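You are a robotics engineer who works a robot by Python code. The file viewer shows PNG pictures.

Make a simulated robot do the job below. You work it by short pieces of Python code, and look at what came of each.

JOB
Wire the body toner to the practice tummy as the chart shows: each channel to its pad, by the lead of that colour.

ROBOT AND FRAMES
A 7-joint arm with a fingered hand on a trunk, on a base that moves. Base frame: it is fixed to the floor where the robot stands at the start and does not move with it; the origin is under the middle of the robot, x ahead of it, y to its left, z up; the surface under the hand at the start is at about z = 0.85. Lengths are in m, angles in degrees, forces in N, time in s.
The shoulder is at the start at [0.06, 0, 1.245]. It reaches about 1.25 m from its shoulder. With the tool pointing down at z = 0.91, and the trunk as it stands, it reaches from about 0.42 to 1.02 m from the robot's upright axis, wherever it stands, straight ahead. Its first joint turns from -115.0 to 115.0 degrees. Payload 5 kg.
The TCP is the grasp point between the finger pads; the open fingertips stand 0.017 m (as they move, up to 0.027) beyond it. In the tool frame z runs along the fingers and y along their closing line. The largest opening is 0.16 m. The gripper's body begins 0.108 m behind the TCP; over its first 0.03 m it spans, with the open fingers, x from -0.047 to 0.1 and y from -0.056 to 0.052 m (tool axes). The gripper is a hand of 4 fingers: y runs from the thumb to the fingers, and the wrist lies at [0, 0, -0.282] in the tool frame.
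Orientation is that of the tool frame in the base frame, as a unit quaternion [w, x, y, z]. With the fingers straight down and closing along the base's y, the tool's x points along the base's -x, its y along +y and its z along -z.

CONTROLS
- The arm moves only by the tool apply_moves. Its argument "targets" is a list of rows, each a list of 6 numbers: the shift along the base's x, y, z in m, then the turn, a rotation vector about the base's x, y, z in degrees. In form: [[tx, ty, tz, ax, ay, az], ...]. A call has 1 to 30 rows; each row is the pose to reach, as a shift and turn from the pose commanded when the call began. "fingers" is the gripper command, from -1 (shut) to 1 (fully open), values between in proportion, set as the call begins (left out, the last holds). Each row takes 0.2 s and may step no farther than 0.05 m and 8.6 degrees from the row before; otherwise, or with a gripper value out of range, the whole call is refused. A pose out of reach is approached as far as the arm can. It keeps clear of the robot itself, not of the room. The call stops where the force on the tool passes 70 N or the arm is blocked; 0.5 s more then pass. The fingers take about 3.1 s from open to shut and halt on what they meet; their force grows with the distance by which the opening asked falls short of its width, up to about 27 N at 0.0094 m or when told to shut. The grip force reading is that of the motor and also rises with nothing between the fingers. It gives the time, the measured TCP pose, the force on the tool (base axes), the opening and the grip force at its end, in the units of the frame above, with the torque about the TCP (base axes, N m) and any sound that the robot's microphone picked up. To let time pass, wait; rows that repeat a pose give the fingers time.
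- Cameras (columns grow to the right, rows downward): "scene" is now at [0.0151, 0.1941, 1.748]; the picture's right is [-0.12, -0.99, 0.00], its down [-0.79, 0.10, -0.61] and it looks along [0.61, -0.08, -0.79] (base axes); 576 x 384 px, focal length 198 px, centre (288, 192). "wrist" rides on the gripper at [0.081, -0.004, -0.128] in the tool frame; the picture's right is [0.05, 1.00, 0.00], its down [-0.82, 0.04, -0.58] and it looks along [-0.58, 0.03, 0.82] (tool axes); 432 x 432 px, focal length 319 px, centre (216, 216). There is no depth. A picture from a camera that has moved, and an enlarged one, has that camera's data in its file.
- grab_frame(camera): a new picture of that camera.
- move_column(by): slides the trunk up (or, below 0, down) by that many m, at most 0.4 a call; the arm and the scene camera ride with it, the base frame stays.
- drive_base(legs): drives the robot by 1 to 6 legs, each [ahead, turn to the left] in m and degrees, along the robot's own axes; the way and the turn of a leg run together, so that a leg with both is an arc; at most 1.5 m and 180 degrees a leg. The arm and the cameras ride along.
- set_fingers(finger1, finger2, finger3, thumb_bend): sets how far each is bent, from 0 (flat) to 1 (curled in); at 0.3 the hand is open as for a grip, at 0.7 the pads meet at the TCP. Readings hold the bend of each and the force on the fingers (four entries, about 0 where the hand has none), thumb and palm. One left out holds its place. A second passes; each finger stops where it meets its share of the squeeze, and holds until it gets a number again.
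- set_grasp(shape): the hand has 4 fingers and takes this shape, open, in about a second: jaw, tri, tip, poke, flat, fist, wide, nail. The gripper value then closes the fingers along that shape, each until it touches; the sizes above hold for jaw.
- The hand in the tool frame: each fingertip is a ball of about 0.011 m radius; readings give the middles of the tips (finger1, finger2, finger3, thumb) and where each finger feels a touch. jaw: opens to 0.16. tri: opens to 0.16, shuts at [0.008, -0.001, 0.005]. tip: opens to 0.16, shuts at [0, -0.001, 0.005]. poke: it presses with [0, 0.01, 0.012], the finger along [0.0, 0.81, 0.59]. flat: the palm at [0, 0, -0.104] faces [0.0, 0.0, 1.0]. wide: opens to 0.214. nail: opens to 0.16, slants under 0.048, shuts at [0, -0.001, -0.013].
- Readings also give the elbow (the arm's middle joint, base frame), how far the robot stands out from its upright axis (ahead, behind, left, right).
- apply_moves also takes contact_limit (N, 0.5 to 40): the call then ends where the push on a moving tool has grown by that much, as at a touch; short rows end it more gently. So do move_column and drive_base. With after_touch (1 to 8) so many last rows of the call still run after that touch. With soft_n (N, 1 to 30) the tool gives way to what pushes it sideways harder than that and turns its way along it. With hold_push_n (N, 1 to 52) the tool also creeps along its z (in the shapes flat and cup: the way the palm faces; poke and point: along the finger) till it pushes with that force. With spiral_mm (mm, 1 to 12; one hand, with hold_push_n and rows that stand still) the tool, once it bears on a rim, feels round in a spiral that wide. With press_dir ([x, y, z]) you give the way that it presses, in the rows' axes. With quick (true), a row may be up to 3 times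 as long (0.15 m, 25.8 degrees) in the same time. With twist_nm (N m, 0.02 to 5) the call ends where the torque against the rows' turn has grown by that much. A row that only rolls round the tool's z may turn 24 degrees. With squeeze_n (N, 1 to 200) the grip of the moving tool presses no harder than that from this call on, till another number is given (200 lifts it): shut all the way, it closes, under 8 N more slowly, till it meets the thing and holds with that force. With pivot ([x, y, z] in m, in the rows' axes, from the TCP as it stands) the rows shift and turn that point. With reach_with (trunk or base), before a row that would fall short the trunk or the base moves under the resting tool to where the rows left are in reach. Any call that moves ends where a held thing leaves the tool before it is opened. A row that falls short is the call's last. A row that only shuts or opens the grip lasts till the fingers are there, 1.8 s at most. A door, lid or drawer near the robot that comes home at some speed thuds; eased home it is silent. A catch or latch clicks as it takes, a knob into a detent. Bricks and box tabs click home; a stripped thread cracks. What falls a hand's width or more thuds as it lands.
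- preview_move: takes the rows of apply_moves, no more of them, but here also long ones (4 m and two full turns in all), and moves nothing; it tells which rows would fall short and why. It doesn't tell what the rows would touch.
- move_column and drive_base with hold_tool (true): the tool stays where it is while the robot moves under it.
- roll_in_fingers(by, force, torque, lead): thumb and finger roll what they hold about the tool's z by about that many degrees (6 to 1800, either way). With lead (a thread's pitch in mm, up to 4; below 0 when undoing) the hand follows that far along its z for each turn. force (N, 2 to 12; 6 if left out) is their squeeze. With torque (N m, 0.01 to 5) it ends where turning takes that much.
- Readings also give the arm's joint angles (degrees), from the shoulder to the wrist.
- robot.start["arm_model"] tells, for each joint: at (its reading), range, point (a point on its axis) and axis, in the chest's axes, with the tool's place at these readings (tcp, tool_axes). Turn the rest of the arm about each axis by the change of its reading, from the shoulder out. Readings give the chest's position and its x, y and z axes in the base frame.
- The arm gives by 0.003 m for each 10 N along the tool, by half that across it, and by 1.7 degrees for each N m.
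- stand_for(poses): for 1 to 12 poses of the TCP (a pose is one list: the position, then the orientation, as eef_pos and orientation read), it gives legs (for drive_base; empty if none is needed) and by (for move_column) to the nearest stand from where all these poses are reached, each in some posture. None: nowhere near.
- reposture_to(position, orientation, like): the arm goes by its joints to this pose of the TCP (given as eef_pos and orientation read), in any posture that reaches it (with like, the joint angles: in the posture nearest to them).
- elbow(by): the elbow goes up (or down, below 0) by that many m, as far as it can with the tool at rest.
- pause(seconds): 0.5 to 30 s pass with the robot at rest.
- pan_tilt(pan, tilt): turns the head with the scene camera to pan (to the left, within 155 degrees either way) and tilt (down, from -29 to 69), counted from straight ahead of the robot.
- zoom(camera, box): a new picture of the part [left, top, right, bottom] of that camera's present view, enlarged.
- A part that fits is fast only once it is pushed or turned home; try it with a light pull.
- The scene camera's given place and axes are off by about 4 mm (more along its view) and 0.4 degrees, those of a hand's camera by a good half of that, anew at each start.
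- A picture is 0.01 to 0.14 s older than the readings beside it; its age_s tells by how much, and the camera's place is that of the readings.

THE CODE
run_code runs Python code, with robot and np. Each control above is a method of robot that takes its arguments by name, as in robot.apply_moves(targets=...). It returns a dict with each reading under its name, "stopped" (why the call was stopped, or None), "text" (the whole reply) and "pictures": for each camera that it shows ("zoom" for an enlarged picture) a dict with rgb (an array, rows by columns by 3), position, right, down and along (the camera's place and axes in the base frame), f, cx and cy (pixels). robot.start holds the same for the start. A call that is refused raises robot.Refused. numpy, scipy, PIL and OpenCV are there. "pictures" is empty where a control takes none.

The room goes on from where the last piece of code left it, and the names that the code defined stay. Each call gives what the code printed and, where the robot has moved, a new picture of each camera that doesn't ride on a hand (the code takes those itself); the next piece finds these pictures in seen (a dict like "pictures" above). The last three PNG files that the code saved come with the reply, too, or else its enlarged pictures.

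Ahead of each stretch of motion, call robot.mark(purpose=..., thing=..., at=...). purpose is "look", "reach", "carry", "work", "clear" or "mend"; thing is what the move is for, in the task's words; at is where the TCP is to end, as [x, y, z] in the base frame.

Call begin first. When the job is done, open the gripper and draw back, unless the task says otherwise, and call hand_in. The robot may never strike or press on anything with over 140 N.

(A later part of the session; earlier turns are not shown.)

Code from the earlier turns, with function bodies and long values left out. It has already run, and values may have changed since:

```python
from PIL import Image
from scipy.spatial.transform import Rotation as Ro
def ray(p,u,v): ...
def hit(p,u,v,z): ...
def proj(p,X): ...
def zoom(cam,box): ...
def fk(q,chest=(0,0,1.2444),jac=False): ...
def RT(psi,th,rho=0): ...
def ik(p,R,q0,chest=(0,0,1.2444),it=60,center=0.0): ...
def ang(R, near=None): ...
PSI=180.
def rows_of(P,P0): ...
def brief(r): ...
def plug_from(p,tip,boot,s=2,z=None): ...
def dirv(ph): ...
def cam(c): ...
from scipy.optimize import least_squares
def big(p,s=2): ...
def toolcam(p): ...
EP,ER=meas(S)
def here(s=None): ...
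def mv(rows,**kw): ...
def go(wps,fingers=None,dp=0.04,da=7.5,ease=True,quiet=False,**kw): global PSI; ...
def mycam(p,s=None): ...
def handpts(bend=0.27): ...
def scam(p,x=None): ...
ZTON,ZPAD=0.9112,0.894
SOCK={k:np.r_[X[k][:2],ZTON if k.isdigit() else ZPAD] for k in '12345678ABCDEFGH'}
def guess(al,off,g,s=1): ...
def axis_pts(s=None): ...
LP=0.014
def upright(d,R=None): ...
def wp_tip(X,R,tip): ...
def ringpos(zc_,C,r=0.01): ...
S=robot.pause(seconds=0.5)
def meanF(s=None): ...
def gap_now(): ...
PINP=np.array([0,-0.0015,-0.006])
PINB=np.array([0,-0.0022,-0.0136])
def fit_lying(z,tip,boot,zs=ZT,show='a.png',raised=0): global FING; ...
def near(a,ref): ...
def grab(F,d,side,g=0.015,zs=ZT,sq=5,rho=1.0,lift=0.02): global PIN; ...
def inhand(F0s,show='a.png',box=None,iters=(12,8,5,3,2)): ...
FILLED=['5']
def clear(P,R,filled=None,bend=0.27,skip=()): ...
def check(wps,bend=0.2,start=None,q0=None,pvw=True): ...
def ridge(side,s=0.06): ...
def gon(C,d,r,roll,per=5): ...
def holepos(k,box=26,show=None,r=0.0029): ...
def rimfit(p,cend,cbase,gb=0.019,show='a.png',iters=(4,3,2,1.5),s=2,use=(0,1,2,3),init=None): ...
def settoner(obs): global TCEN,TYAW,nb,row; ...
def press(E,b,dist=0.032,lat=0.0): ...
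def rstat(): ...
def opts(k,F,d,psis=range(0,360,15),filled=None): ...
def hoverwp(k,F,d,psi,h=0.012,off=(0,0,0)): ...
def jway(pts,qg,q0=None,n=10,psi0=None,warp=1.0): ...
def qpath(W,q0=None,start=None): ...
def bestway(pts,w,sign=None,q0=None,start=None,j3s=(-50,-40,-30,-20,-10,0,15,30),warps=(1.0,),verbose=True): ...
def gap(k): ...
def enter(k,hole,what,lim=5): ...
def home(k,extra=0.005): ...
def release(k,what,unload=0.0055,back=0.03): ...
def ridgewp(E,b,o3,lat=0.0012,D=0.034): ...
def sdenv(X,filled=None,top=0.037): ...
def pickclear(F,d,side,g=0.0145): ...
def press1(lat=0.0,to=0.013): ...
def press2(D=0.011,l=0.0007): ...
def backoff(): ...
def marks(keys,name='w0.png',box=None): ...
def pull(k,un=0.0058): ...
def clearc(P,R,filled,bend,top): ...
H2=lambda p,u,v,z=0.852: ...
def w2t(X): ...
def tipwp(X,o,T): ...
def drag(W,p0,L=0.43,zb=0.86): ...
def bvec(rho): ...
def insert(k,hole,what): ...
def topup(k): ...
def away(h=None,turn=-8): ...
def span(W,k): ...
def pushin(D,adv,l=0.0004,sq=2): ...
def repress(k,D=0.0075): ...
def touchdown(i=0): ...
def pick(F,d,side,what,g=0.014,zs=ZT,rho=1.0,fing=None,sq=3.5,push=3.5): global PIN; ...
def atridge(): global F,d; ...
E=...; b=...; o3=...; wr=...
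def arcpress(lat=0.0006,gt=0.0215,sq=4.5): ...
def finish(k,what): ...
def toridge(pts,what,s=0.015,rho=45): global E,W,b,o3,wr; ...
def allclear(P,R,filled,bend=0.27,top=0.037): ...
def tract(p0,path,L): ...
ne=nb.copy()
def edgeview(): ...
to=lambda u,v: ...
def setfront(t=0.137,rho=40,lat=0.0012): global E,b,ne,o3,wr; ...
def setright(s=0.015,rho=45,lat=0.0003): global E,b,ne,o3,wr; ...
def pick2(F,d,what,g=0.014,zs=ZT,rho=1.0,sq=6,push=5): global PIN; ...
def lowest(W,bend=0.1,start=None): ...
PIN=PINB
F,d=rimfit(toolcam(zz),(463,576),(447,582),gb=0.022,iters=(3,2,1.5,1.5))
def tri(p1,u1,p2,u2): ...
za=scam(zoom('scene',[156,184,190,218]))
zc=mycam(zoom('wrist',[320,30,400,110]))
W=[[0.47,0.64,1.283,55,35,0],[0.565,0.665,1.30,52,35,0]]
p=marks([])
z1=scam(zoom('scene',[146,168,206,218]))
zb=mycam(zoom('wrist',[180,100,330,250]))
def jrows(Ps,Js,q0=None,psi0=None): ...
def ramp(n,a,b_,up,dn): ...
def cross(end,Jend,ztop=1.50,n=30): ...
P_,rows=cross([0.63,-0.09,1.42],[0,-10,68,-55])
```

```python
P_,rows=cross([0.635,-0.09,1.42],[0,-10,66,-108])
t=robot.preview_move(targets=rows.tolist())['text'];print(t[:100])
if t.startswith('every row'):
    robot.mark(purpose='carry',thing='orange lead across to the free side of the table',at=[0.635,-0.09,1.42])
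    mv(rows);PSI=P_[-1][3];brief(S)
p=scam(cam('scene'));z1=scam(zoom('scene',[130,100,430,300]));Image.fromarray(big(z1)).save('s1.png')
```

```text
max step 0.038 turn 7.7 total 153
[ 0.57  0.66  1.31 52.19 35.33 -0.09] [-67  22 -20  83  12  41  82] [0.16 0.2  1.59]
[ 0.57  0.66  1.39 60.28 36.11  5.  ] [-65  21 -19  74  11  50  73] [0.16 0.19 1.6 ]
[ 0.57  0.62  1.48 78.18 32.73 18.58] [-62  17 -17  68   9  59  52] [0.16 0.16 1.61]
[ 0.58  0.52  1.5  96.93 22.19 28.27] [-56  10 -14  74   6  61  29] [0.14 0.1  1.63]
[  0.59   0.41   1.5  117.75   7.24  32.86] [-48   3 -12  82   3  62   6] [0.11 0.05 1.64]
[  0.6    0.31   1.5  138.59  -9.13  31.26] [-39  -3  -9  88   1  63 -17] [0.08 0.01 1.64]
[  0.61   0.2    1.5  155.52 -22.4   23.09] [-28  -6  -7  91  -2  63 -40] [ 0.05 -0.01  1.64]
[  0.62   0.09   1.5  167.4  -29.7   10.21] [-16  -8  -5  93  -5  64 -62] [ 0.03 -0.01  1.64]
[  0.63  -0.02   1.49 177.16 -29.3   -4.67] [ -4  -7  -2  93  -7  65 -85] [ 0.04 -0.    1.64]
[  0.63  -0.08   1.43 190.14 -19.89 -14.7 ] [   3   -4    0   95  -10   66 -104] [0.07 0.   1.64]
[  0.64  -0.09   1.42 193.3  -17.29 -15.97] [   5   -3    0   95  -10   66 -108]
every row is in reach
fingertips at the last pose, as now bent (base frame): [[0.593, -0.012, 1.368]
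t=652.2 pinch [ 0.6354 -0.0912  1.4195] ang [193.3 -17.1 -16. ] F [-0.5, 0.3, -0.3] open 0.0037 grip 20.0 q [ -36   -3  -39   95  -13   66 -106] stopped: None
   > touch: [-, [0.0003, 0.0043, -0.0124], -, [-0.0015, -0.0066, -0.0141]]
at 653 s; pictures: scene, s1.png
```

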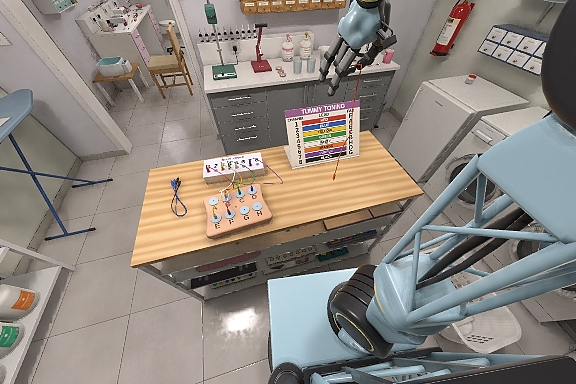

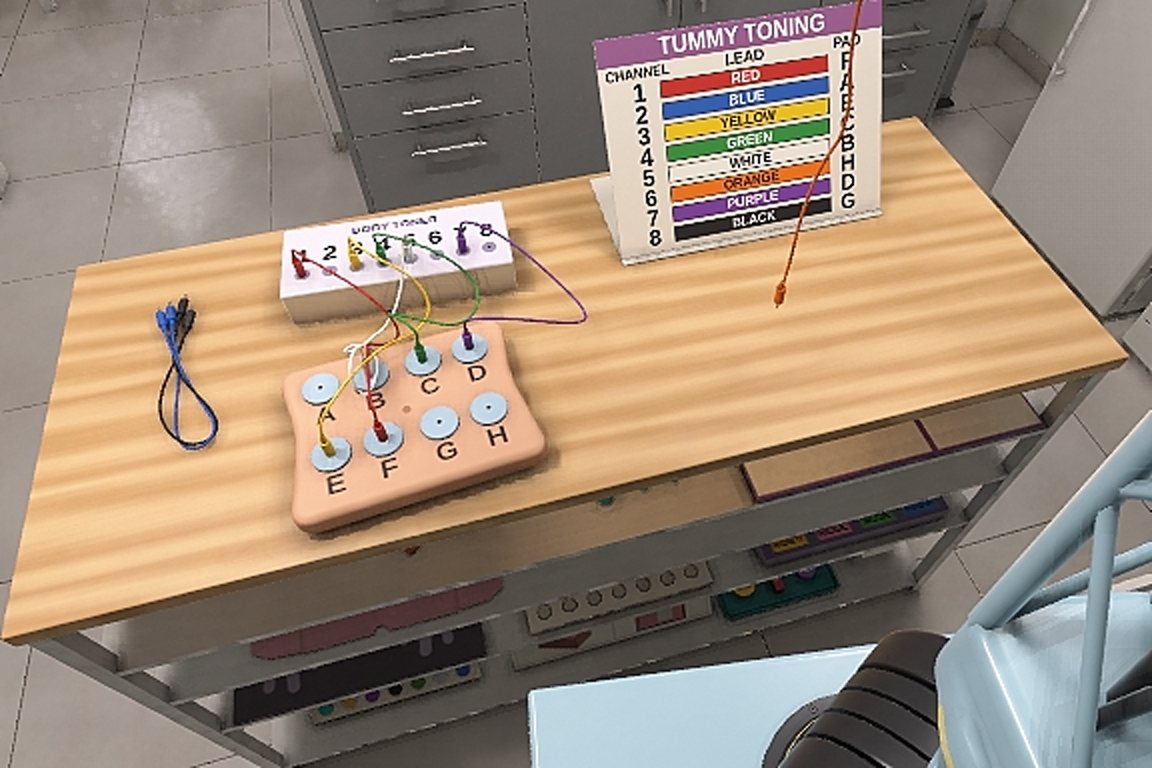

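```python
print([H2(z1,777,307,z_).round(3) for z_ in (0.93,0.95,0.97)])
za=scam(zoom('scene',[160,172,196,196]));Image.fromarray(big(za)).save('s1.png')
zb=scam(zoom('scene',[161,194,197,220]));Image.fromarray(big(zb)).save('s2.png')
w=hoverwp('H',F,d,292,0.014);print(np.round(w,3))
W=bestway([[0.635,-0.085,1.34],[0.605,0.0,1.235],[0.565,0.15,1.11],[w[0]+0.003,w[1]-0.02,1.01]],w,sign=1,warps=(1.0,1.2))
print(np.round(W,3));print(check(W,bend=0.28));lowest(W,0.28);print(np.round(qpath(W)[0][::3]).astype(int))
```

```text
[array([ 0.618, -0.102,  0.93 ]), array([ 0.601, -0.094,  0.95 ]), array([ 0.584, -0.086,  0.97 ])]
[  0.538   0.268   0.942 292.     36.953   2.508]
cost 270 aim [ -61   37  -20  114  -28   51 -138] warp 1.2 ends [ -57   36  -15  114  -32   52 -135] rows 16 max dq 5 psi 292
cost 271 aim [ -53   35  -10  114  -35   54 -133] warp 1.2 ends [ -56   36  -14  114  -32   53 -135] rows 16 max dq 5 psi 292
cost 271 aim [ -68   39  -30  114  -21   49 -145] warp 1.2 ends [ -57   36  -16  114  -31   52 -136] rows 16 max dq 5 psi 292
[[  0.635  -0.087   1.355 197.538  -9.26  -17.882]
 [  0.629  -0.067   1.302 204.717  -2.496 -18.718]
 [  0.612  -0.021   1.255 215.345   3.386 -18.099]
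 [  0.598   0.024   1.212 226.453   9.221 -17.296]
 [  0.585   0.072   1.174 238.216  14.72  -16.057]
 [  0.572   0.121   1.135 250.314  20.039 -14.186]
 [  0.56    0.168   1.094 262.241  25.227 -11.448]
 [  0.548   0.217   1.052 274.096  29.711  -7.953]
 [  0.541   0.251   1.004 284.051  33.578  -3.462]
 [  0.538   0.268   0.942 292.     36.953   2.508]]
clear min (0.0234, 'f3/tummy') at row 16 of 16 end (0.0234, 'f3/tummy') | q end [ -57   36  -15  114  -32   52 -135] max dq 5.0 ik err 0.0000 elbow [0.25 0.27 1.52]
[  0.538   0.268   0.942 292.     36.953   2.508] 16 rows: every row is in reach
True
f1(0.59,-0.02,1.319) f2(0.62,-0.05,1.361)
f1(0.57,-0.00,1.245) f2(0.61,-0.03,1.284)
f3(0.58,0.07,1.191) f2(0.59,0.02,1.230)
f3(0.54,0.12,1.137) f2(0.56,0.07,1.178)
f3(0.51,0.16,1.089) f2(0.54,0.12,1.131)
f3(0.48,0.20,1.042) f2(0.52,0.17,1.084)
f3(0.46,0.23,0.996) f2(0.53,0.22,1.035)
f3(0.45,0.24,0.937) f2(0.52,0.25,0.969)
f3(0.44,0.24,0.904) th(0.56,0.27,0.930)
[[ -36   -3  -39   95  -13   66 -106]
 [ -37    3  -38  103  -15   64 -110]
 [ -42    6  -33  111  -18   62 -116]
 [ -47   11  -27  115  -21   59 -122]
 [ -53   19  -21  117  -25   56 -127]
 [ -57   31  -16  115  -30   53 -133]]
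at 653 s; pictures: scene, s1.png, s2.png
```

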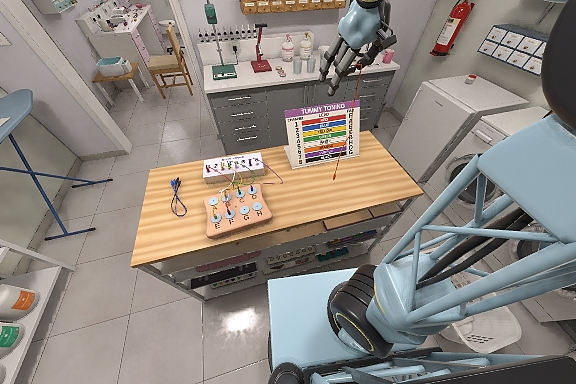

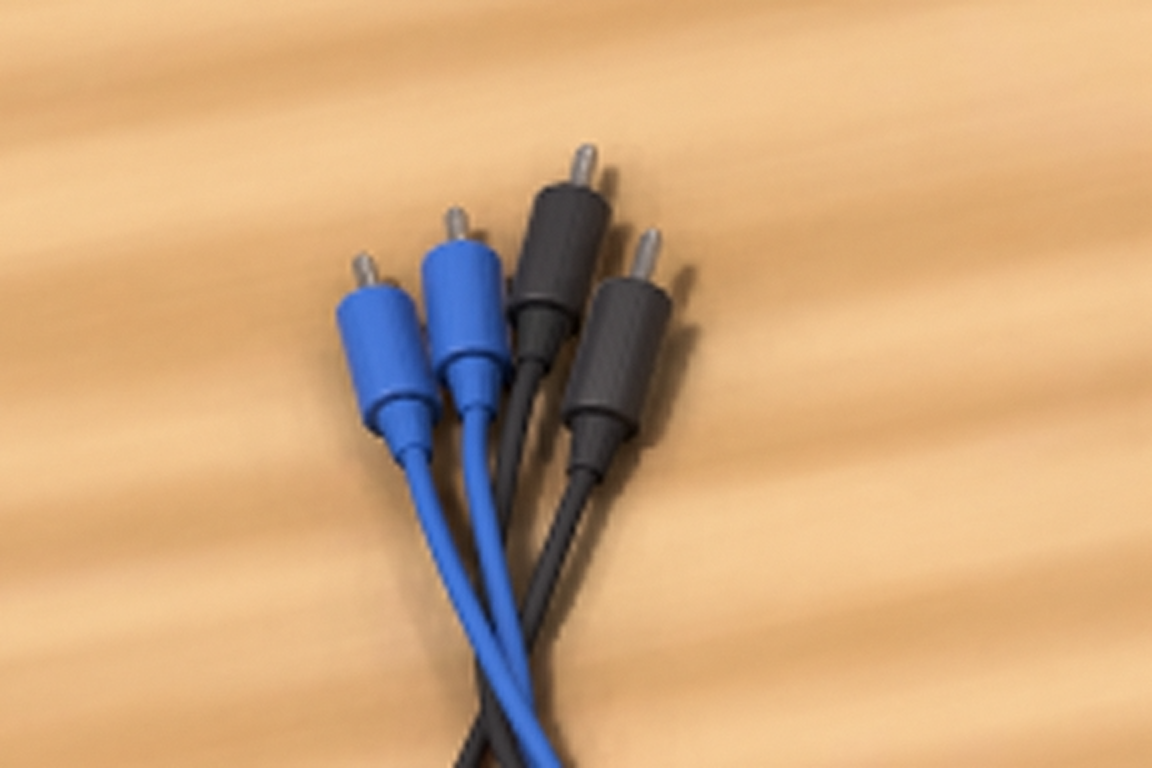

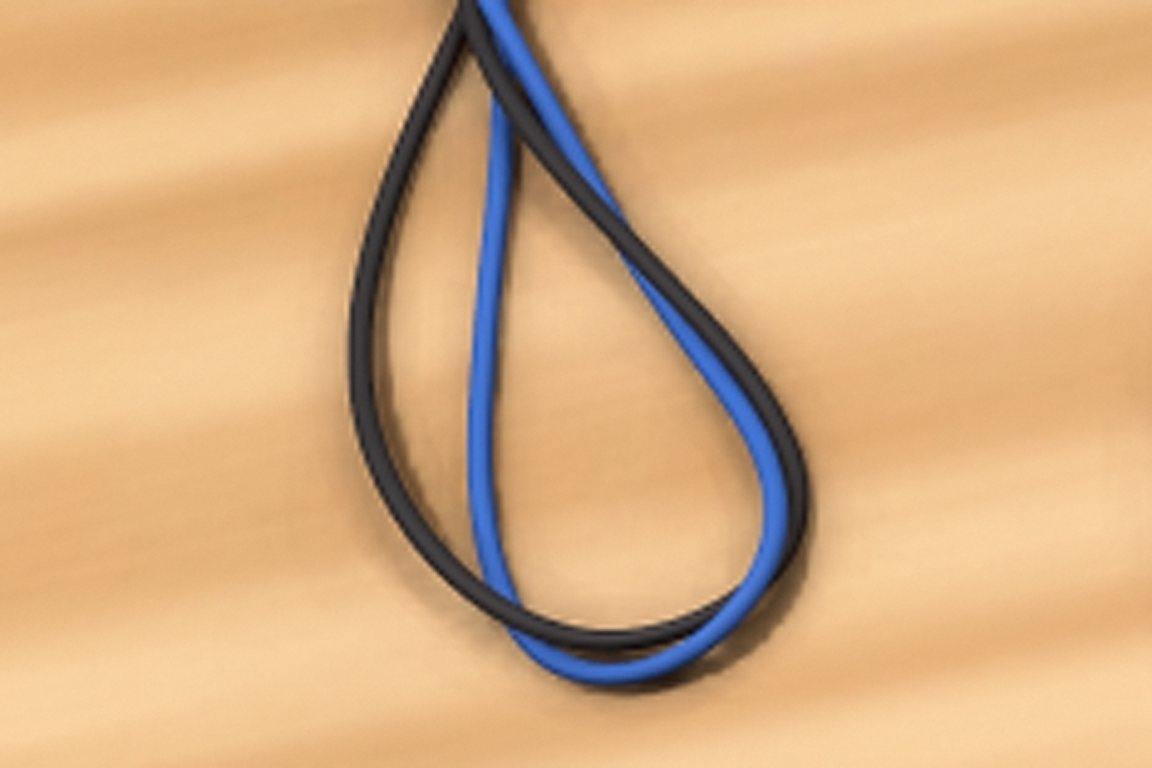

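```python
ZA,ZB=za,zb
robot.mark(purpose='carry',thing='orange lead plug to pad H',at=[float(v) for v in w[:3]])
go(W,dp=0.028);print(S['finger forces'],S.get('touch'),S['opening'])
zz=zoom('wrist',[176,166,256,246])
F1,d1=rimfit(toolcam(zz),None,None,gb=0.022,iters=(6,4,3,2,1.5),init=(F,d))
p=marks(['C','D','F','G','H'])
z1=scam(zoom('scene',[230,150,370,250]));Image.fromarray(big(z1)).save('s1.png')
```

```text
t=658.2 pinch [0.5384 0.2685 0.9437] ang [291.8  36.9   2.3] F [0.2, -0.1, 0.1] open 0.0037 grip 19.9 q [ -58   36  -17  114  -30   52 -136] stopped: None
   > touch: [-, [-0.0011, 0.0045, -0.0123], -, [-0.0007, -0.0072, -0.0137]]
[0.1, 18.8, 0.1, 0.0, 18.5, 0.0] [None, [-0.0011, 0.0045, -0.0123], None, [-0.0007, -0.0072, -0.0137]] 0.0037
score 64 radii [0.0028 0.0039 0.006  0.006 ]
face [-0.0141 -0.0023  0.0017] alpha 51.0 skew -3.2 tip [-0.0229 -0.0031  0.0126] err 0.00 n 0 axis z at x=0: -0.0158
   ball line: 20.9 mm behind the face, off axis -1.4 mm
   world dir [ 0.0009  0.0408 -0.9992]
at 658 s; pictures: scene, a.png, w0.png, s1.png
```

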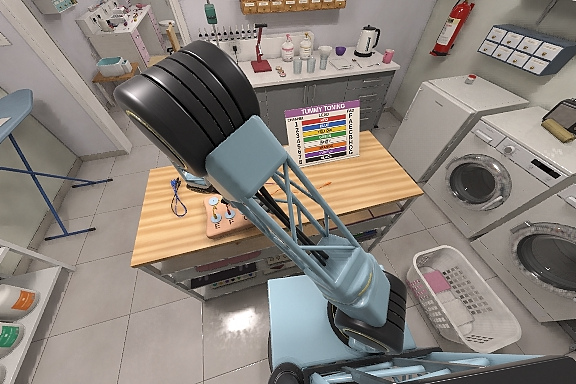

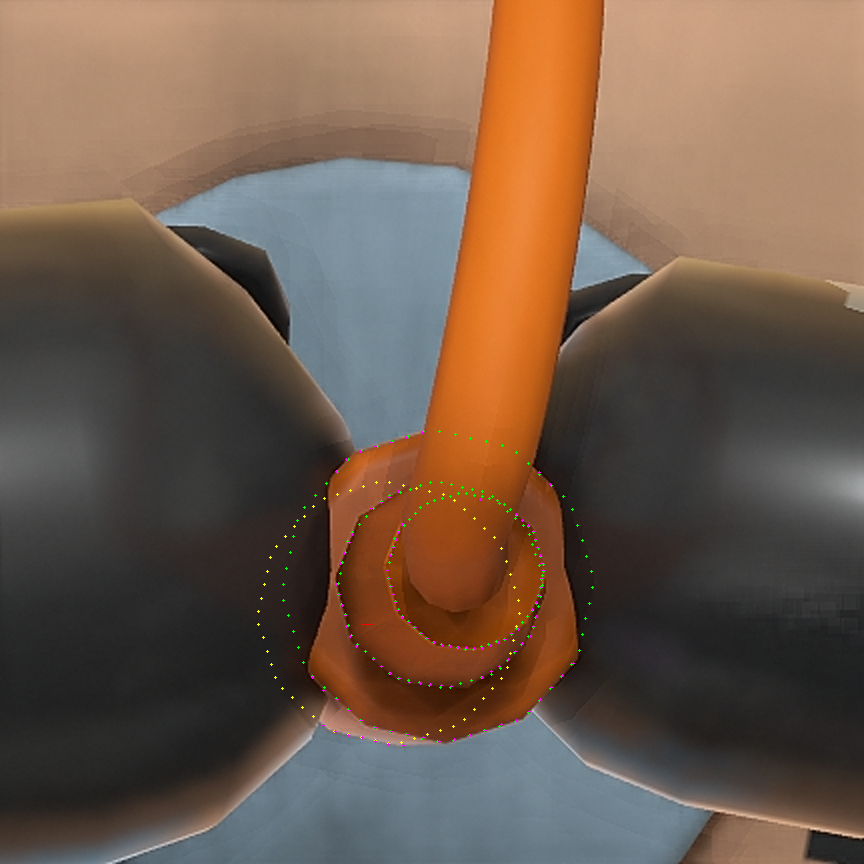

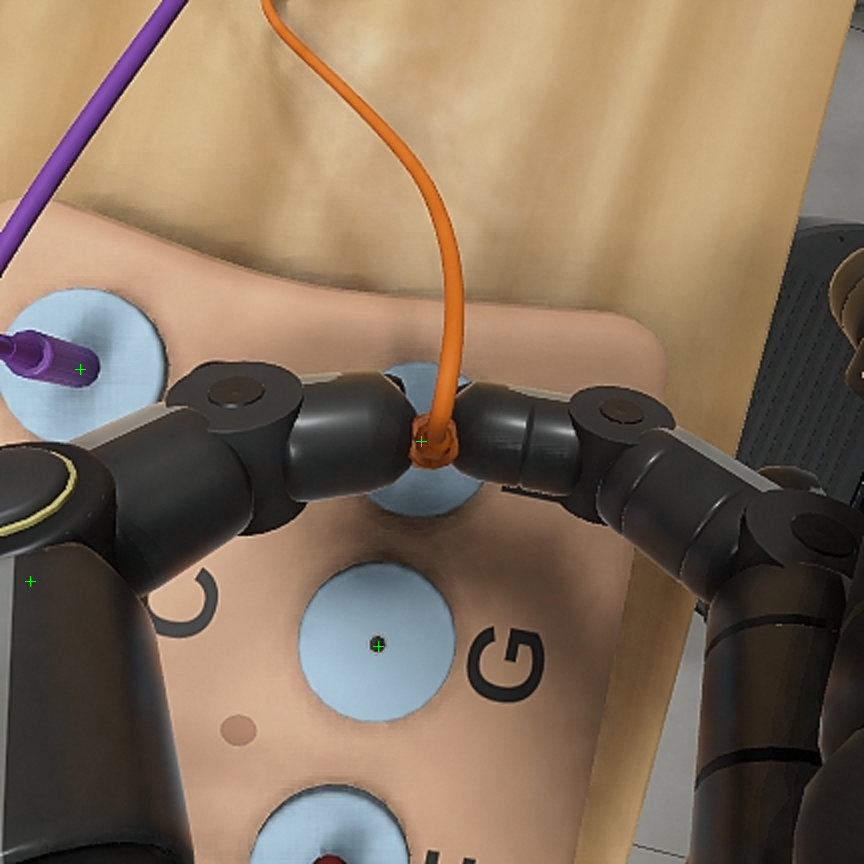

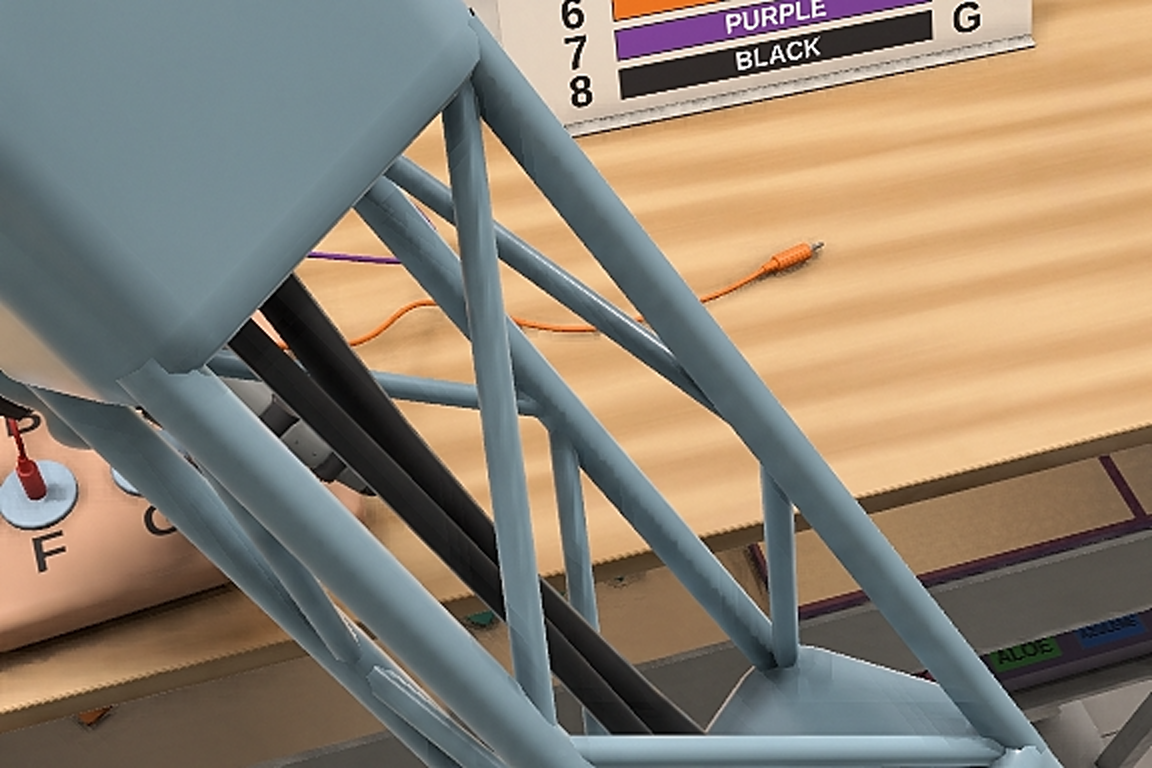

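```python
F,d=F1,d1;opts('H',F,d,psis=(285,292,300))
off=hit(p,377.5/2,644.5/2,ZPAD)-SOCK['G'];off[2]=0;print(off*1000)
if insert('H',SOCK['H']+off,'orange lead plug into pad H'): finish('H','orange lead plug in pad H')
p=marks(['H','G'])
z1=scam(zoom('scene',[290,160,360,210]));Image.fromarray(big(z1)).save('s1.png')
```

```text
H 285:10(f3/tummy) 292:11(f3/tummy) 300:11(f3/tummy)
[ 0.5582 -0.3316  0.    ]
tip off [-0.5  1.   3.5]
stopped face above 5.0 mm side [-0.2  1.2] F [0.7, -0.3, 0.7] [0.1, 18.6, 0.0, 0.0, 18.6, 0.0] [None, [-0.0006, 0.0053, -0.0131], None, [-0.0019, -0.0065, -0.0139]] False
stopped face above -0.6 F [-0.1, -1.8, 3.0] snap True
pressed [ 3.69 -3.49 17.31] face above -1.9 False [0.1, 25.6, 0.0, 0.0, 27.0, 0.1] [None, [-0.0014, 0.0039, -0.0121], None, [-0.003, -0.0065, -0.0122]] [0.27, 0.74, 0.27, 0.87]
pull from -1.4 N: stopped in row 2: the force on the tool changed by as much as was asked; the commanded pose now lies on the row's line, as far along as the tool got [0.6, -0.2, 0.1] rose 1.3
open 0.0245 [-0.4, 1.0, -0.5] [0.0, 0.0, 0.0, 0.1, 0.1, 0.0]
at 668 s; pictures: scene, w0.png, s1.png
```

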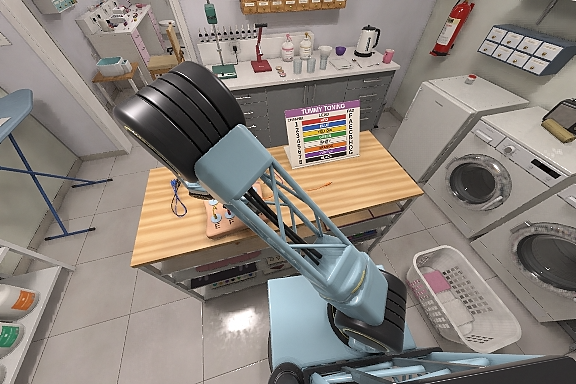

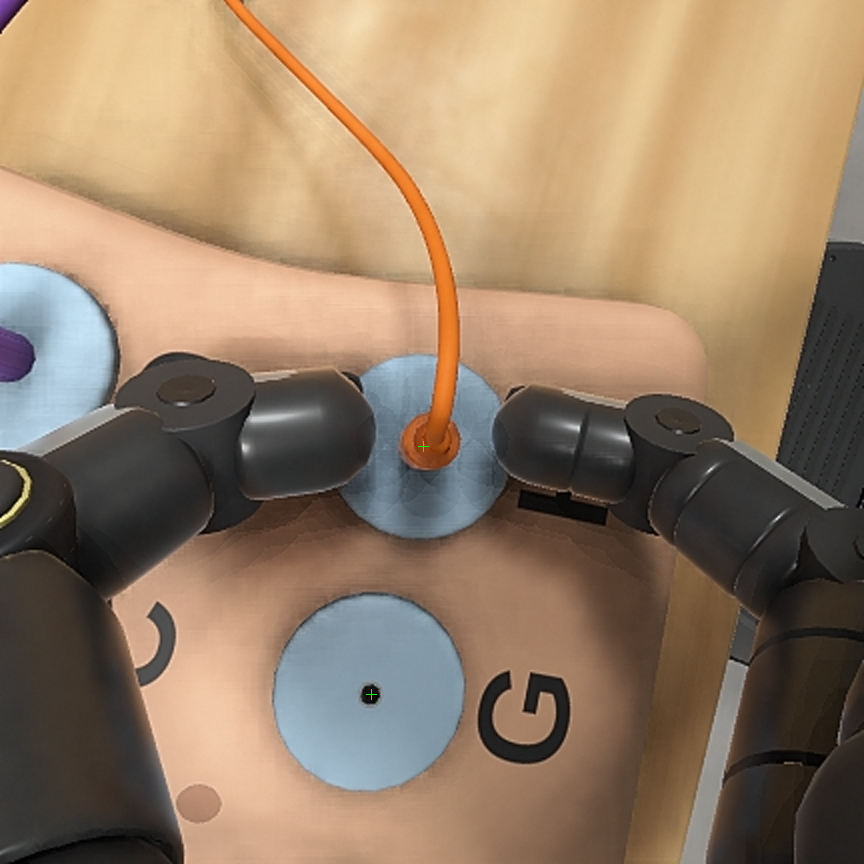

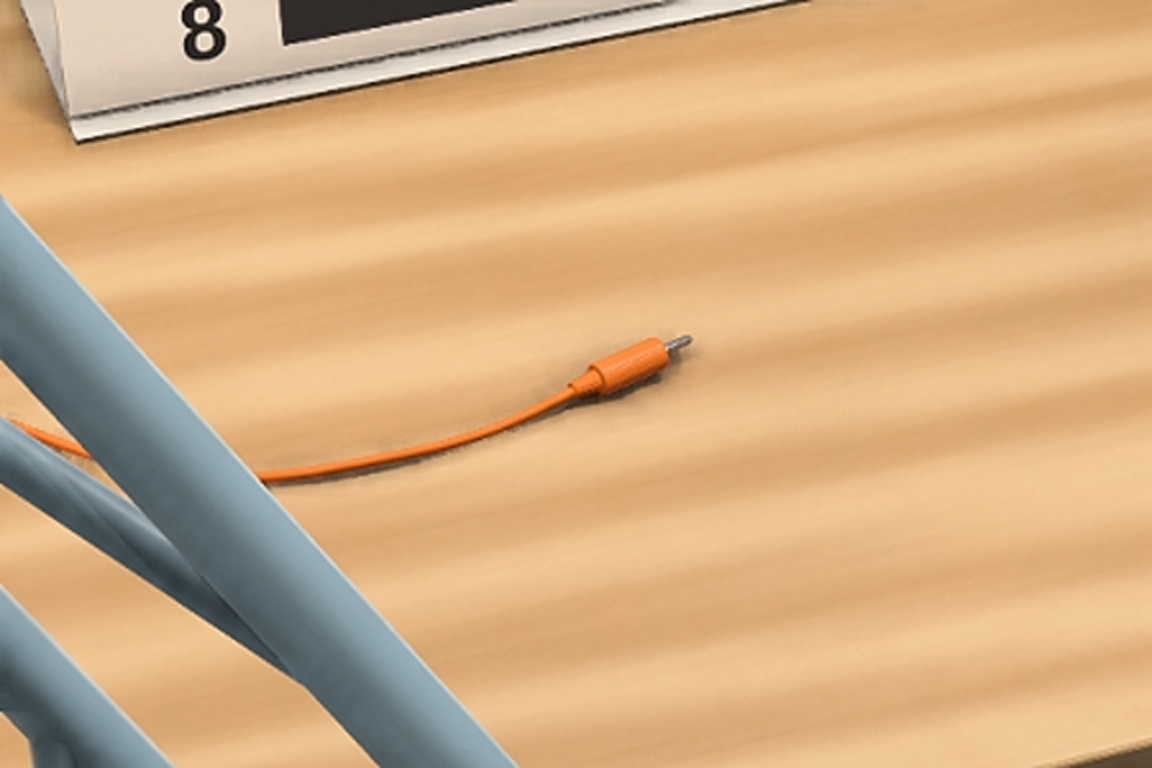

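```python
f_,ph,L=plug_from(z1,(692,339),(572,392));print(f_,ph,L,pickclear(f_,dirv(ph),-1),S['fingertips'],S['bend'])
G=f_-dirv(ph)*0.014;PIN=PINP;h=here();bk=-ER[:,2]
A_=[list(h[:3]+bk*0.022)+list(h[3:])];Q,er=qpath(A_);q1=Q[-1]
w=[G[0],G[1],0.895,ph-180,0,1]
for sg in (1,-1):
    Wx=A_+bestway([h[:3]+bk*0.055+[0,0,0.03],[0.55,0.20,1.06],[0.62,-0.01,0.99]],w,sign=sg,q0=q1,start=A_[-1],warps=(1.0,1.25))
    if sg==1: Wp=Wx
W=Wp;print(np.round(W,3));print(np.round(qpath(W)[0][::3]).astype(int));lowest(W,0.02);print(check(W,bend=0.02))
```

```text
[ 0.6606 -0.1165  0.856 ] 291.01655780350313 0.05026591209051638 [(0.0263, 'f3/chart'), (0.043, 'f3/chart')] [[0.0297, 0.1219, -0.0117], [0.0, 0.0227, -0.0122], [-0.0304, 0.1214, -0.0129], [0.0009, -0.0249, -0.0142]] [0.04, 0.7, 0.04, 0.54]
cost 368 aim [-28  46 -50 113  51  45 -74] warp 1.25 ends [-21  41 -40 113  42  40 -67] rows 26 max dq 5 psi 111
cost 371 aim [-28  46 -50 113  51  45 -74] warp 1.0 ends [-21  41 -40 113  42  40 -67] rows 26 max dq 4 psi 111
cost 374 aim [-21  41 -40 113  42  40 -66] warp 1.25 ends [-21  41 -40 113  42  40 -66] rows 26 max dq 5 psi 111
cost 988 aim [  -6   36  -20  113 -158  -34  130] warp 1.25 ends [ -31   49  -55  113 -124  -49  103] rows 29 max dq 18 psi 111
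cost 997 aim [  -6   36  -20  113 -158  -34  130] warp 1.0 ends [ -36   55  -63  113 -117  -55   98] rows 30 max dq 13 psi 111
cost 1021 aim [ -28   46  -50  113 -129  -45  106] warp 1.25 ends [ 25  35  18 113 -18  33 -15] rows 29 max dq 18 psi 111
[[  0.535   0.276   0.926 291.769  39.077   3.599]
 [  0.529   0.296   0.978 285.409  32.773  -3.327]
 [  0.534   0.271   1.024 270.777  24.326  -8.275]
 [  0.546   0.217   1.057 250.78   15.167  -9.685]
 [  0.559   0.168   1.057 230.581   9.501  -7.884]
 [  0.575   0.116   1.045 209.441   6.169  -5.058]
 [  0.594   0.063   1.026 187.973   4.517  -2.36 ]
 [  0.612   0.013   1.003 166.944   3.725  -0.248]
 [  0.627  -0.03    0.977 146.889   3.218   1.277]
 [  0.642  -0.069   0.94  128.137   2.407   1.36 ]
 [  0.656  -0.103   0.895 111.017   0.      1.   ]]
[[ -58   40  -16  113  -31   52 -135]
 [ -59   29  -17  113  -25   54 -129]
 [ -54   21  -20  115  -17   53 -124]
 [ -49   18  -24  117   -9   52 -118]
 [ -43   18  -27  117    0   51 -111]
 [ -37   21  -31  117    8   50 -105]
 [ -32   24  -34  116   17   49  -97]
 [ -27   28  -36  115   25   47  -89]
 [ -23   34  -39  114   34   45  -79]
 [ -21   41  -40  113   42   40  -67]]
f3(0.41,0.27,0.923) th(0.55,0.29,0.934)
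f3(0.40,0.30,0.964) f2(0.51,0.29,0.987)
f3(0.41,0.30,0.995) f2(0.52,0.27,1.021)
f3(0.43,0.29,1.023) f2(0.53,0.23,1.048)
f3(0.46,0.28,1.029) f2(0.54,0.20,1.050)
f3(0.49,0.27,1.034) f2(0.55,0.17,1.050)
f3(0.53,0.24,1.030) f2(0.56,0.14,1.041)
f3(0.58,0.21,1.022) f2(0.58,0.10,1.030)
f3(0.62,0.18,1.012) f2(0.60,0.07,1.016)
f3(0.66,0.13,0.999) f2(0.61,0.03,1.000)
f3(0.70,0.08,0.985) th(0.61,-0.03,0.983)
f3(0.74,0.03,0.963) th(0.62,-0.06,0.959)
f3(0.76,-0.03,0.932) th(0.63,-0.09,0.928)
f1(0.76,-0.03,0.895) th(0.64,-0.11,0.891)
f1(0.76,-0.03,0.895) th(0.64,-0.11,0.891)
clear min (0.0149, 'f2/plugH') at row 1 of 27 end (0.0383, 'f3/chart') | q end [-21  41 -40 113  42  40 -67] max dq 4.0 ik err 0.0000 elbow [0.4 0.1 1.5]
[  0.656  -0.103   0.895 111.017   0.      1.   ] 27 rows: every row is in reach
True
at 668 s; pictures: scene
```

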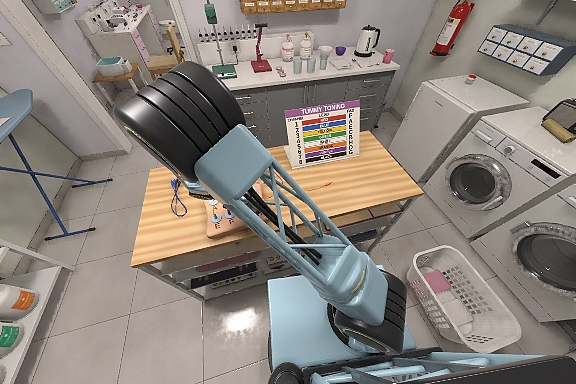

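```python
robot.mark(purpose='reach',thing='orange lead, free plug',at=[float(G[0]),float(G[1]),0.855])
go(W)
z=mycam(zoom('wrist',[136,96,296,256]));Image.fromarray(big(z)).save('w0.png')
print(proj(z,f_+dirv(ph)*LP)*2,proj(z,f_-dirv(ph)*0.036)*2)
z1=scam(zoom('scene',[200,140,330,240]));Image.fromarray(big(z1)).save('s1.png')
PIN=PINB
for rho in (45,48):
    for s_ in (0.015,0.04,0.055,0.07):
        setright(s_,rho);R=RT(*o3);print(rho,s_,'|',allclear(E+ne*0.009+b*0.0065-R@PINB,R,FILLED+['6'],0.06,0.037),'|',allclear(E+ne*0.009+b*0.0065-R@PINB,R,FILLED+['6'],0.25,0.037))
PIN=PINP
```

```text
t=674.5 pinch [ 0.655  -0.1033  0.8943] ang [110.8  -0.    0.6] F [0.4, -0.4, 0.1] open 0.0234 grip 0.0 q [-21  41 -40 113  41  40 -66] stopped: None
[416.74   622.1337] [440.6749 180.234 ]
45 0.015 | th/table 27, th/toner 17, cam/tummy 16, f1/plug7 21, f1/plug6 22 | th/table 27, th/toner 17, cam/tummy 16, f1/plug7 5, f1/plug6 12
45 0.04 | th/table 27, th/toner 17, cam/tummy 19, f1/plug7 16, f1/plug6 28 | th/table 27, th/toner 17, cam/tummy 19, f1/plug7 7, f1/plug6 26
45 0.055 | th/table 27, th/toner 17, cam/tummy 26, f1/plug7 17, f1/plug6 34 | th/table 27, th/toner 17, cam/tummy 26, f1/plug7 13
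45 0.07 | th/table 27, cam/toner 16, palm/chart 30, f1/plug7 22 | th/table 27, cam/toner 16, palm/chart 30, f1/plug7 21
48 0.015 | th/table 23, th/toner 17, cam/tummy 16, f1/plug7 24, f1/plug6 28 | th/table 23, th/toner 17, cam/tummy 16, f1/plug7 8, f1/plug6 17
48 0.04 | th/table 23, th/toner 17, cam/tummy 19, f1/plug7 20, f1/plug6 33 | th/table 23, th/toner 17, cam/tummy 19, f1/plug7 11, f1/plug6 29
48 0.055 | th/table 23, th/toner 17, cam/tummy 26, palm/chart 34, f1/plug7 21 | th/table 23, th/toner 17, cam/tummy 26, palm/chart 34, f1/plug7 17
48 0.07 | th/table 23, cam/toner 16, palm/chart 28, f1/plug7 25 | th/table 23, cam/toner 16, palm/chart 28, f1/plug7 24
at 675 s; pictures: scene, w0.png, s1.png
```

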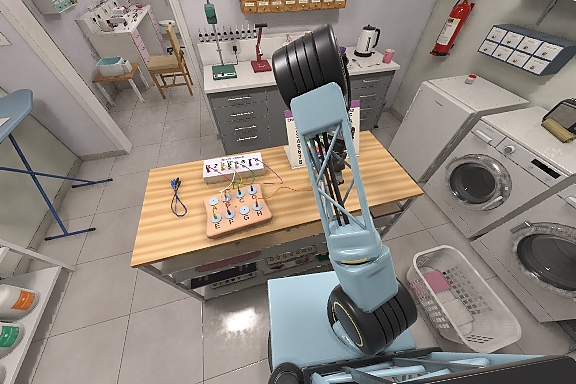

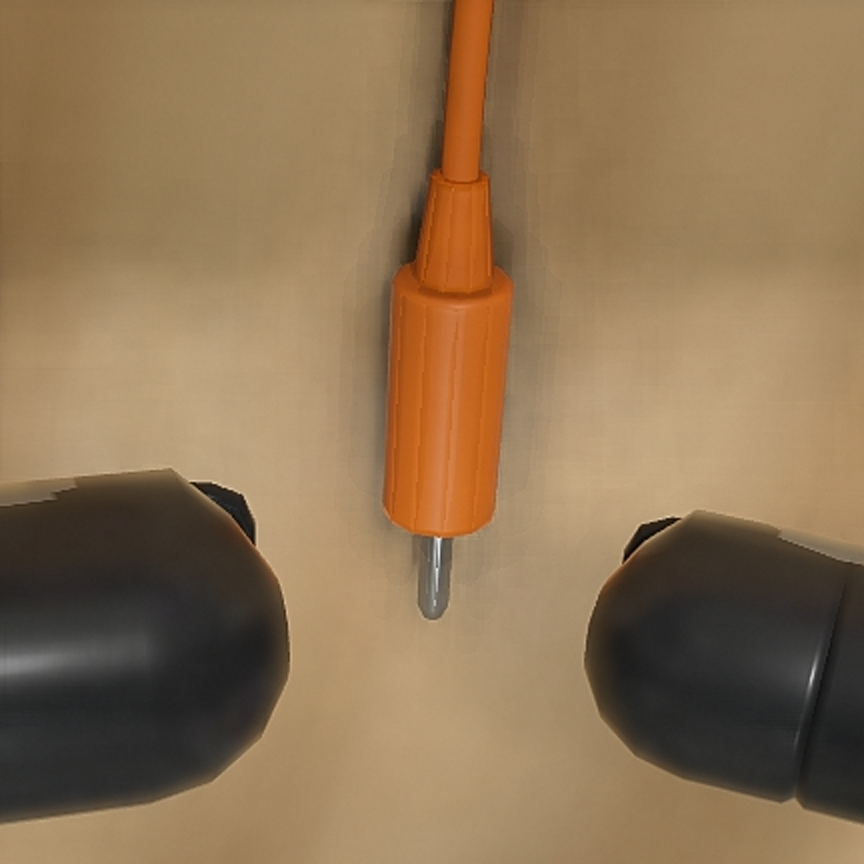

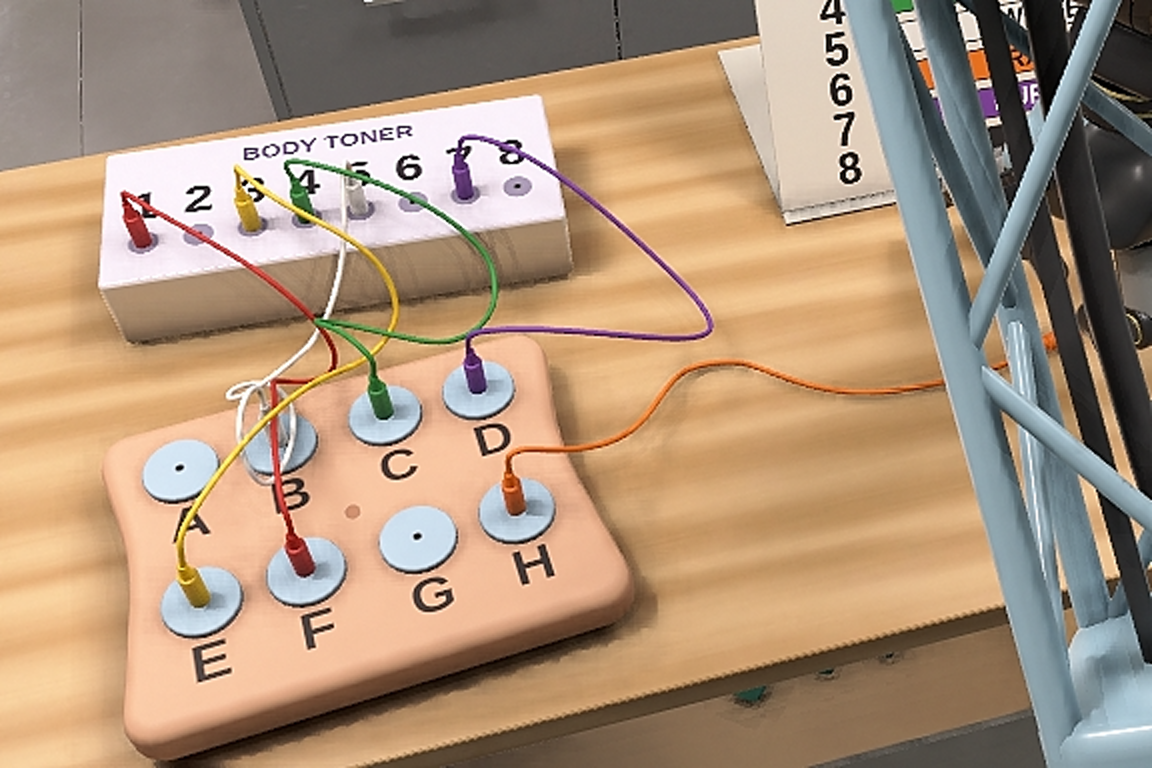

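```python
F,d,ph=fit_lying(z,(432,619),(461,177),show='b.png');print(pickclear(F,d,-1))
Fp,dp_=F.copy(),dirv(ph);Fp-=dp_*0.0003;G=Fp-dp_*0.014
setright(0.048,46,0.0);PIN=PINB
st=[G[0],G[1],0.887,near(ph-180,PSI),0,1];q0,_=ik(np.array(st[:3])-RT(*st[3:])@PIN,RT(*st[3:]),S['joint angles'],S['chest position']);print(np.round(q0))
W=bestway([[0.66,-0.06,0.94],[0.71,0.07,1.0],[0.80,0.175,0.99]],wr,sign=-1,q0=q0,start=st,warps=(0.85,1,1.25))
print(np.round(W,3));print(check(W,bend=0.1,start=st,q0=q0,pvw=False));lowest(W,0.1,st);print(np.round(qpath(W,q0,st)[0][::2]).astype(int));PIN=PINP
```

```text
picked [ 0.662  -0.1154  0.856 ] 290.8 L 0.0499 fit [ 0.6616 -0.1146  0.8572] 290.9 slope -1.4 e 0.18 n 219
[(0.0251, 'f3/chart'), (0.0418, 'f3/chart')]
[-20.  42. -38. 113.  43.  39. -67.]
cost 571 aim [-47  61 -50 115 -28 -68  10] warp 1.25 ends [ -7  46   1 115 -29 -49 -28] rows 14 max dq 12 psi 185
cost 584 aim [-47  61 -50 115 -28 -68  10] warp 1 ends [ -7  46   1 115 -29 -49 -29] rows 14 max dq 12 psi 185
cost 586 aim [-47  61 -50 115 -28 -68  10] warp 0.85 ends [ -7  46   2 115 -29 -48 -29] rows 14 max dq 11 psi 185
[[  0.658  -0.076   0.924 112.725  -4.908   4.298]
 [  0.663  -0.045   0.951 116.226 -11.74    7.69 ]
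 [  0.674  -0.008   0.975 121.415 -19.265  12.172]
 [  0.691   0.032   0.993 128.026 -27.136  17.233]
 [  0.71    0.07    1.    135.843 -35.083  21.849]
 [  0.734   0.106   0.999 144.975 -42.778  26.032]
 [  0.765   0.141   0.996 155.197 -49.597  30.522]
 [  0.795   0.171   0.991 165.655 -54.618  35.612]
 [  0.821   0.192   0.973 175.666 -56.777  40.711]
 [  0.847   0.208   0.935 184.816 -55.     46.   ]]
clear min (0.025, 'palm/chart') at row 14 of 14 end (0.025, 'palm/chart') | q end [ -7  46   1 115 -29 -49 -28] max dq 12.0 ik err 0.0001 elbow [0.44 0.05 1.46]
True
f1(0.75,-0.01,0.909) th(0.64,-0.09,0.906)
f1(0.76,0.05,0.960) th(0.65,-0.04,0.949)
f1(0.77,0.12,0.998) th(0.66,0.01,0.973)
f1(0.78,0.18,1.015) th(0.69,0.05,0.976)
f1(0.79,0.24,1.021) th(0.73,0.10,0.969)
f1(0.81,0.28,1.026) th(0.78,0.14,0.958)
f1(0.73,0.21,0.997) th(0.80,0.14,0.923)
f1(0.75,0.20,0.974) th(0.82,0.15,0.895)
[[-20  42 -38 113  43  39 -67]
 [-33  35 -44 119  40  29 -62]
 [-45  31 -47 124  38  15 -59]
 [-48  29 -42 127  39  -2 -61]
 [-38  28 -24 128  32 -21 -59]
 [-28  32 -13 127  15 -36 -50]
 [-18  38  -6 123  -6 -45 -39]
 [ -7  46   1 115 -29 -49 -28]]
at 675 s; pictures: b.png
```

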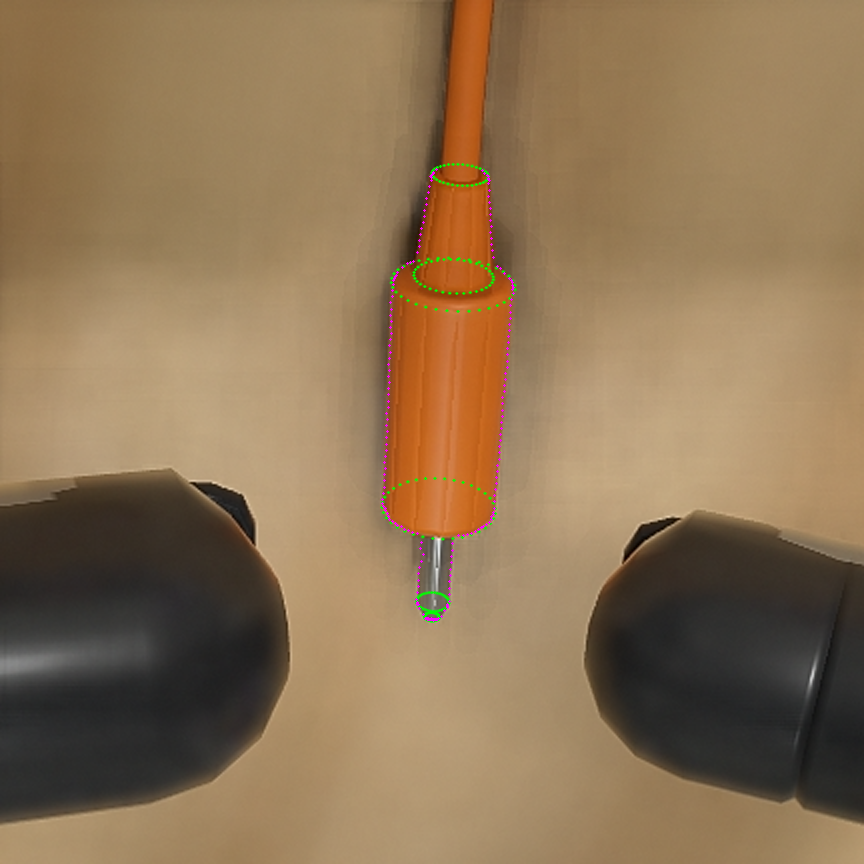

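```python
obs=[([130,130,250,230],(358,313),[0.5993,0.6552,1.0801,55.1,30,0],PINB),([120,140,240,240],(57,320),[0.3754,0.6105,1.2798,57.8,34.9,0.2],PINB),([260,140,360,230],(950,168),[0.6363,-0.235,0.8755,215.2,-9.9,-8.2],PINP),([190,150,290,240],(770,295),[0.6195,0.346,0.912,71.7,35.3,3.1],PINB)]
A=[];B=[]
for box,(u,v),h_,pin in obs:
    c=scam(zoom('scene',box));o_,r_=ray(c,u/2,v/2);r_=r_/np.linalg.norm(r_);R=RT(*h_[3:]);P=np.array(h_[:3])-R@pin;M=np.eye(3)-np.outer(r_,r_);A.append(M@R);B.append(M@(o_-P))
x,res,_,_=np.linalg.lstsq(np.vstack(A),np.concatenate(B),rcond=None);print(x,np.sqrt(res));CUBE=x
import types
_hp=handpts
def handpts(bend=0.27):
    H,nm=_hp(bend);return np.vstack([H,np.r_[CUBE,0.02]]),np.r_[nm,['box']]
PIN=PINB;print(check(W,bend=0.1,start=st,q0=q0,pvw=False));R=RT(*o3);print(np.array(wr[:3])+R@(CUBE-PINB),allclear(np.array(wr[:3])-R@PINB,R,FILLED,0.1));PIN=PINP
```

```text
[-0.0565  0.0006 -0.146 ] [0.0031]
clear min (0.025, 'palm/chart') at row 14 of 14 end (0.025, 'palm/chart') | q end [ -7  46   1 115 -29 -49 -28] max dq 12.0 ik err 0.0001 elbow [0.44 0.05 1.46]
True
[0.7781 0.1158 1.0217] palm/chart 24
at 675 s; pictures: 1042_zoom.png, 1043_zoom.png, 1044_zoom.png
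```

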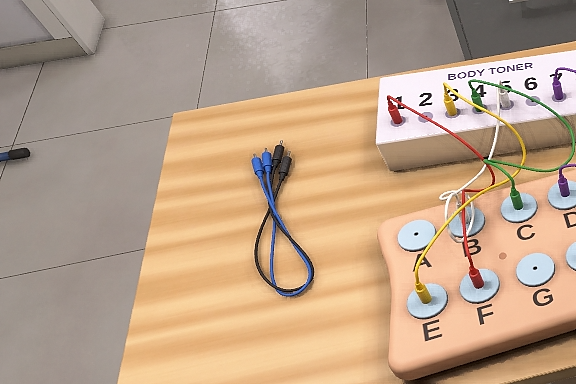

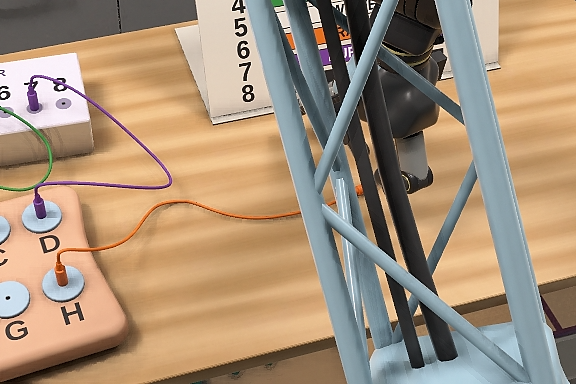

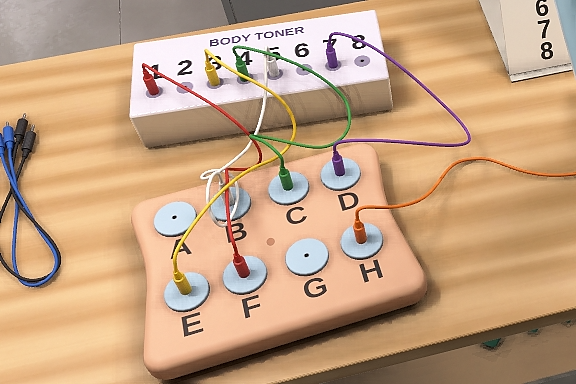

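```python
setright(0.044,46,0.0);PIN=PINB
W=bestway([[0.66,-0.06,0.94],[0.71,0.075,1.0],[0.797,0.18,0.99]],wr,sign=-1,q0=q0,start=st,warps=(1.25,),j3s=(-50,),verbose=False)
ok=pick2(Fp,dp_,'orange lead, free plug');print(ok)
if ok:
    robot.mark(purpose='carry',thing='orange lead plug to the toner edge, to seat it in the pinch',at=[float(v) for v in wr[:3]])
    go(W);print(S['finger forces']);F,d=guess(3,0.007,0.014,-1)
    if not S['stopped']: atridge()
z1=scam(zoom('scene',[200,140,330,240]));Image.fromarray(big(z1)).save('s1.png')
```

```text
down [ 0.6563 -0.1016  0.855 ] [0.0, 0.0, 0.0, 0.0, 0.9, 0.0] [None, None, None, [0.0, -0.024, -0.0015]] True
shut 0.0059 [2.1, 3.4, 3.2, 0.0, 3.6, 0.0] [[0.0303, 0.114, 0.0028], [-0.0006, 0.0044, -0.0085], [-0.0303, 0.112, 0.0021], [-0.0005, -0.0076, -0.0099]]
0.0058 [0.0, 3.3, 0.0, 0.1, 3.5, 0.0] [None, [0.0001, 0.0037, -0.0091], None, [0.0001, -0.0078, -0.01]]
True
t=684.8 pinch [0.8421 0.2078 0.9344] ang [184.3 -54.6  45.8] F [0.0, -0.4, -0.1] open 0.0059 grip 4.5 q [-10  45  -2 115 -29 -49 -27] stopped: None
   > touch: [-, [-0.0005, 0.0042, -0.0086], -, [-0.0001, -0.0072, -0.0082]]
[0.1, 3.1, 0.0, 0.0, 3.3, 0.0]
face [-0.0159 -0.0021 -0.0062] alpha -1.3 skew 1.2 tip [-0.0299 -0.0018 -0.0066] err 0.30 n 136 axis z at x=0: -0.0059
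   ball line: 15.7 mm behind the face, off axis 7.7 mm
lateral -0.0002
boot end b 0.0123 y -0.0009 s -0.0053
rim b 0.0206 y -0.0007 s 0.0003
at 685 s; pictures: scene, a.png, w0.png, s1.png
```

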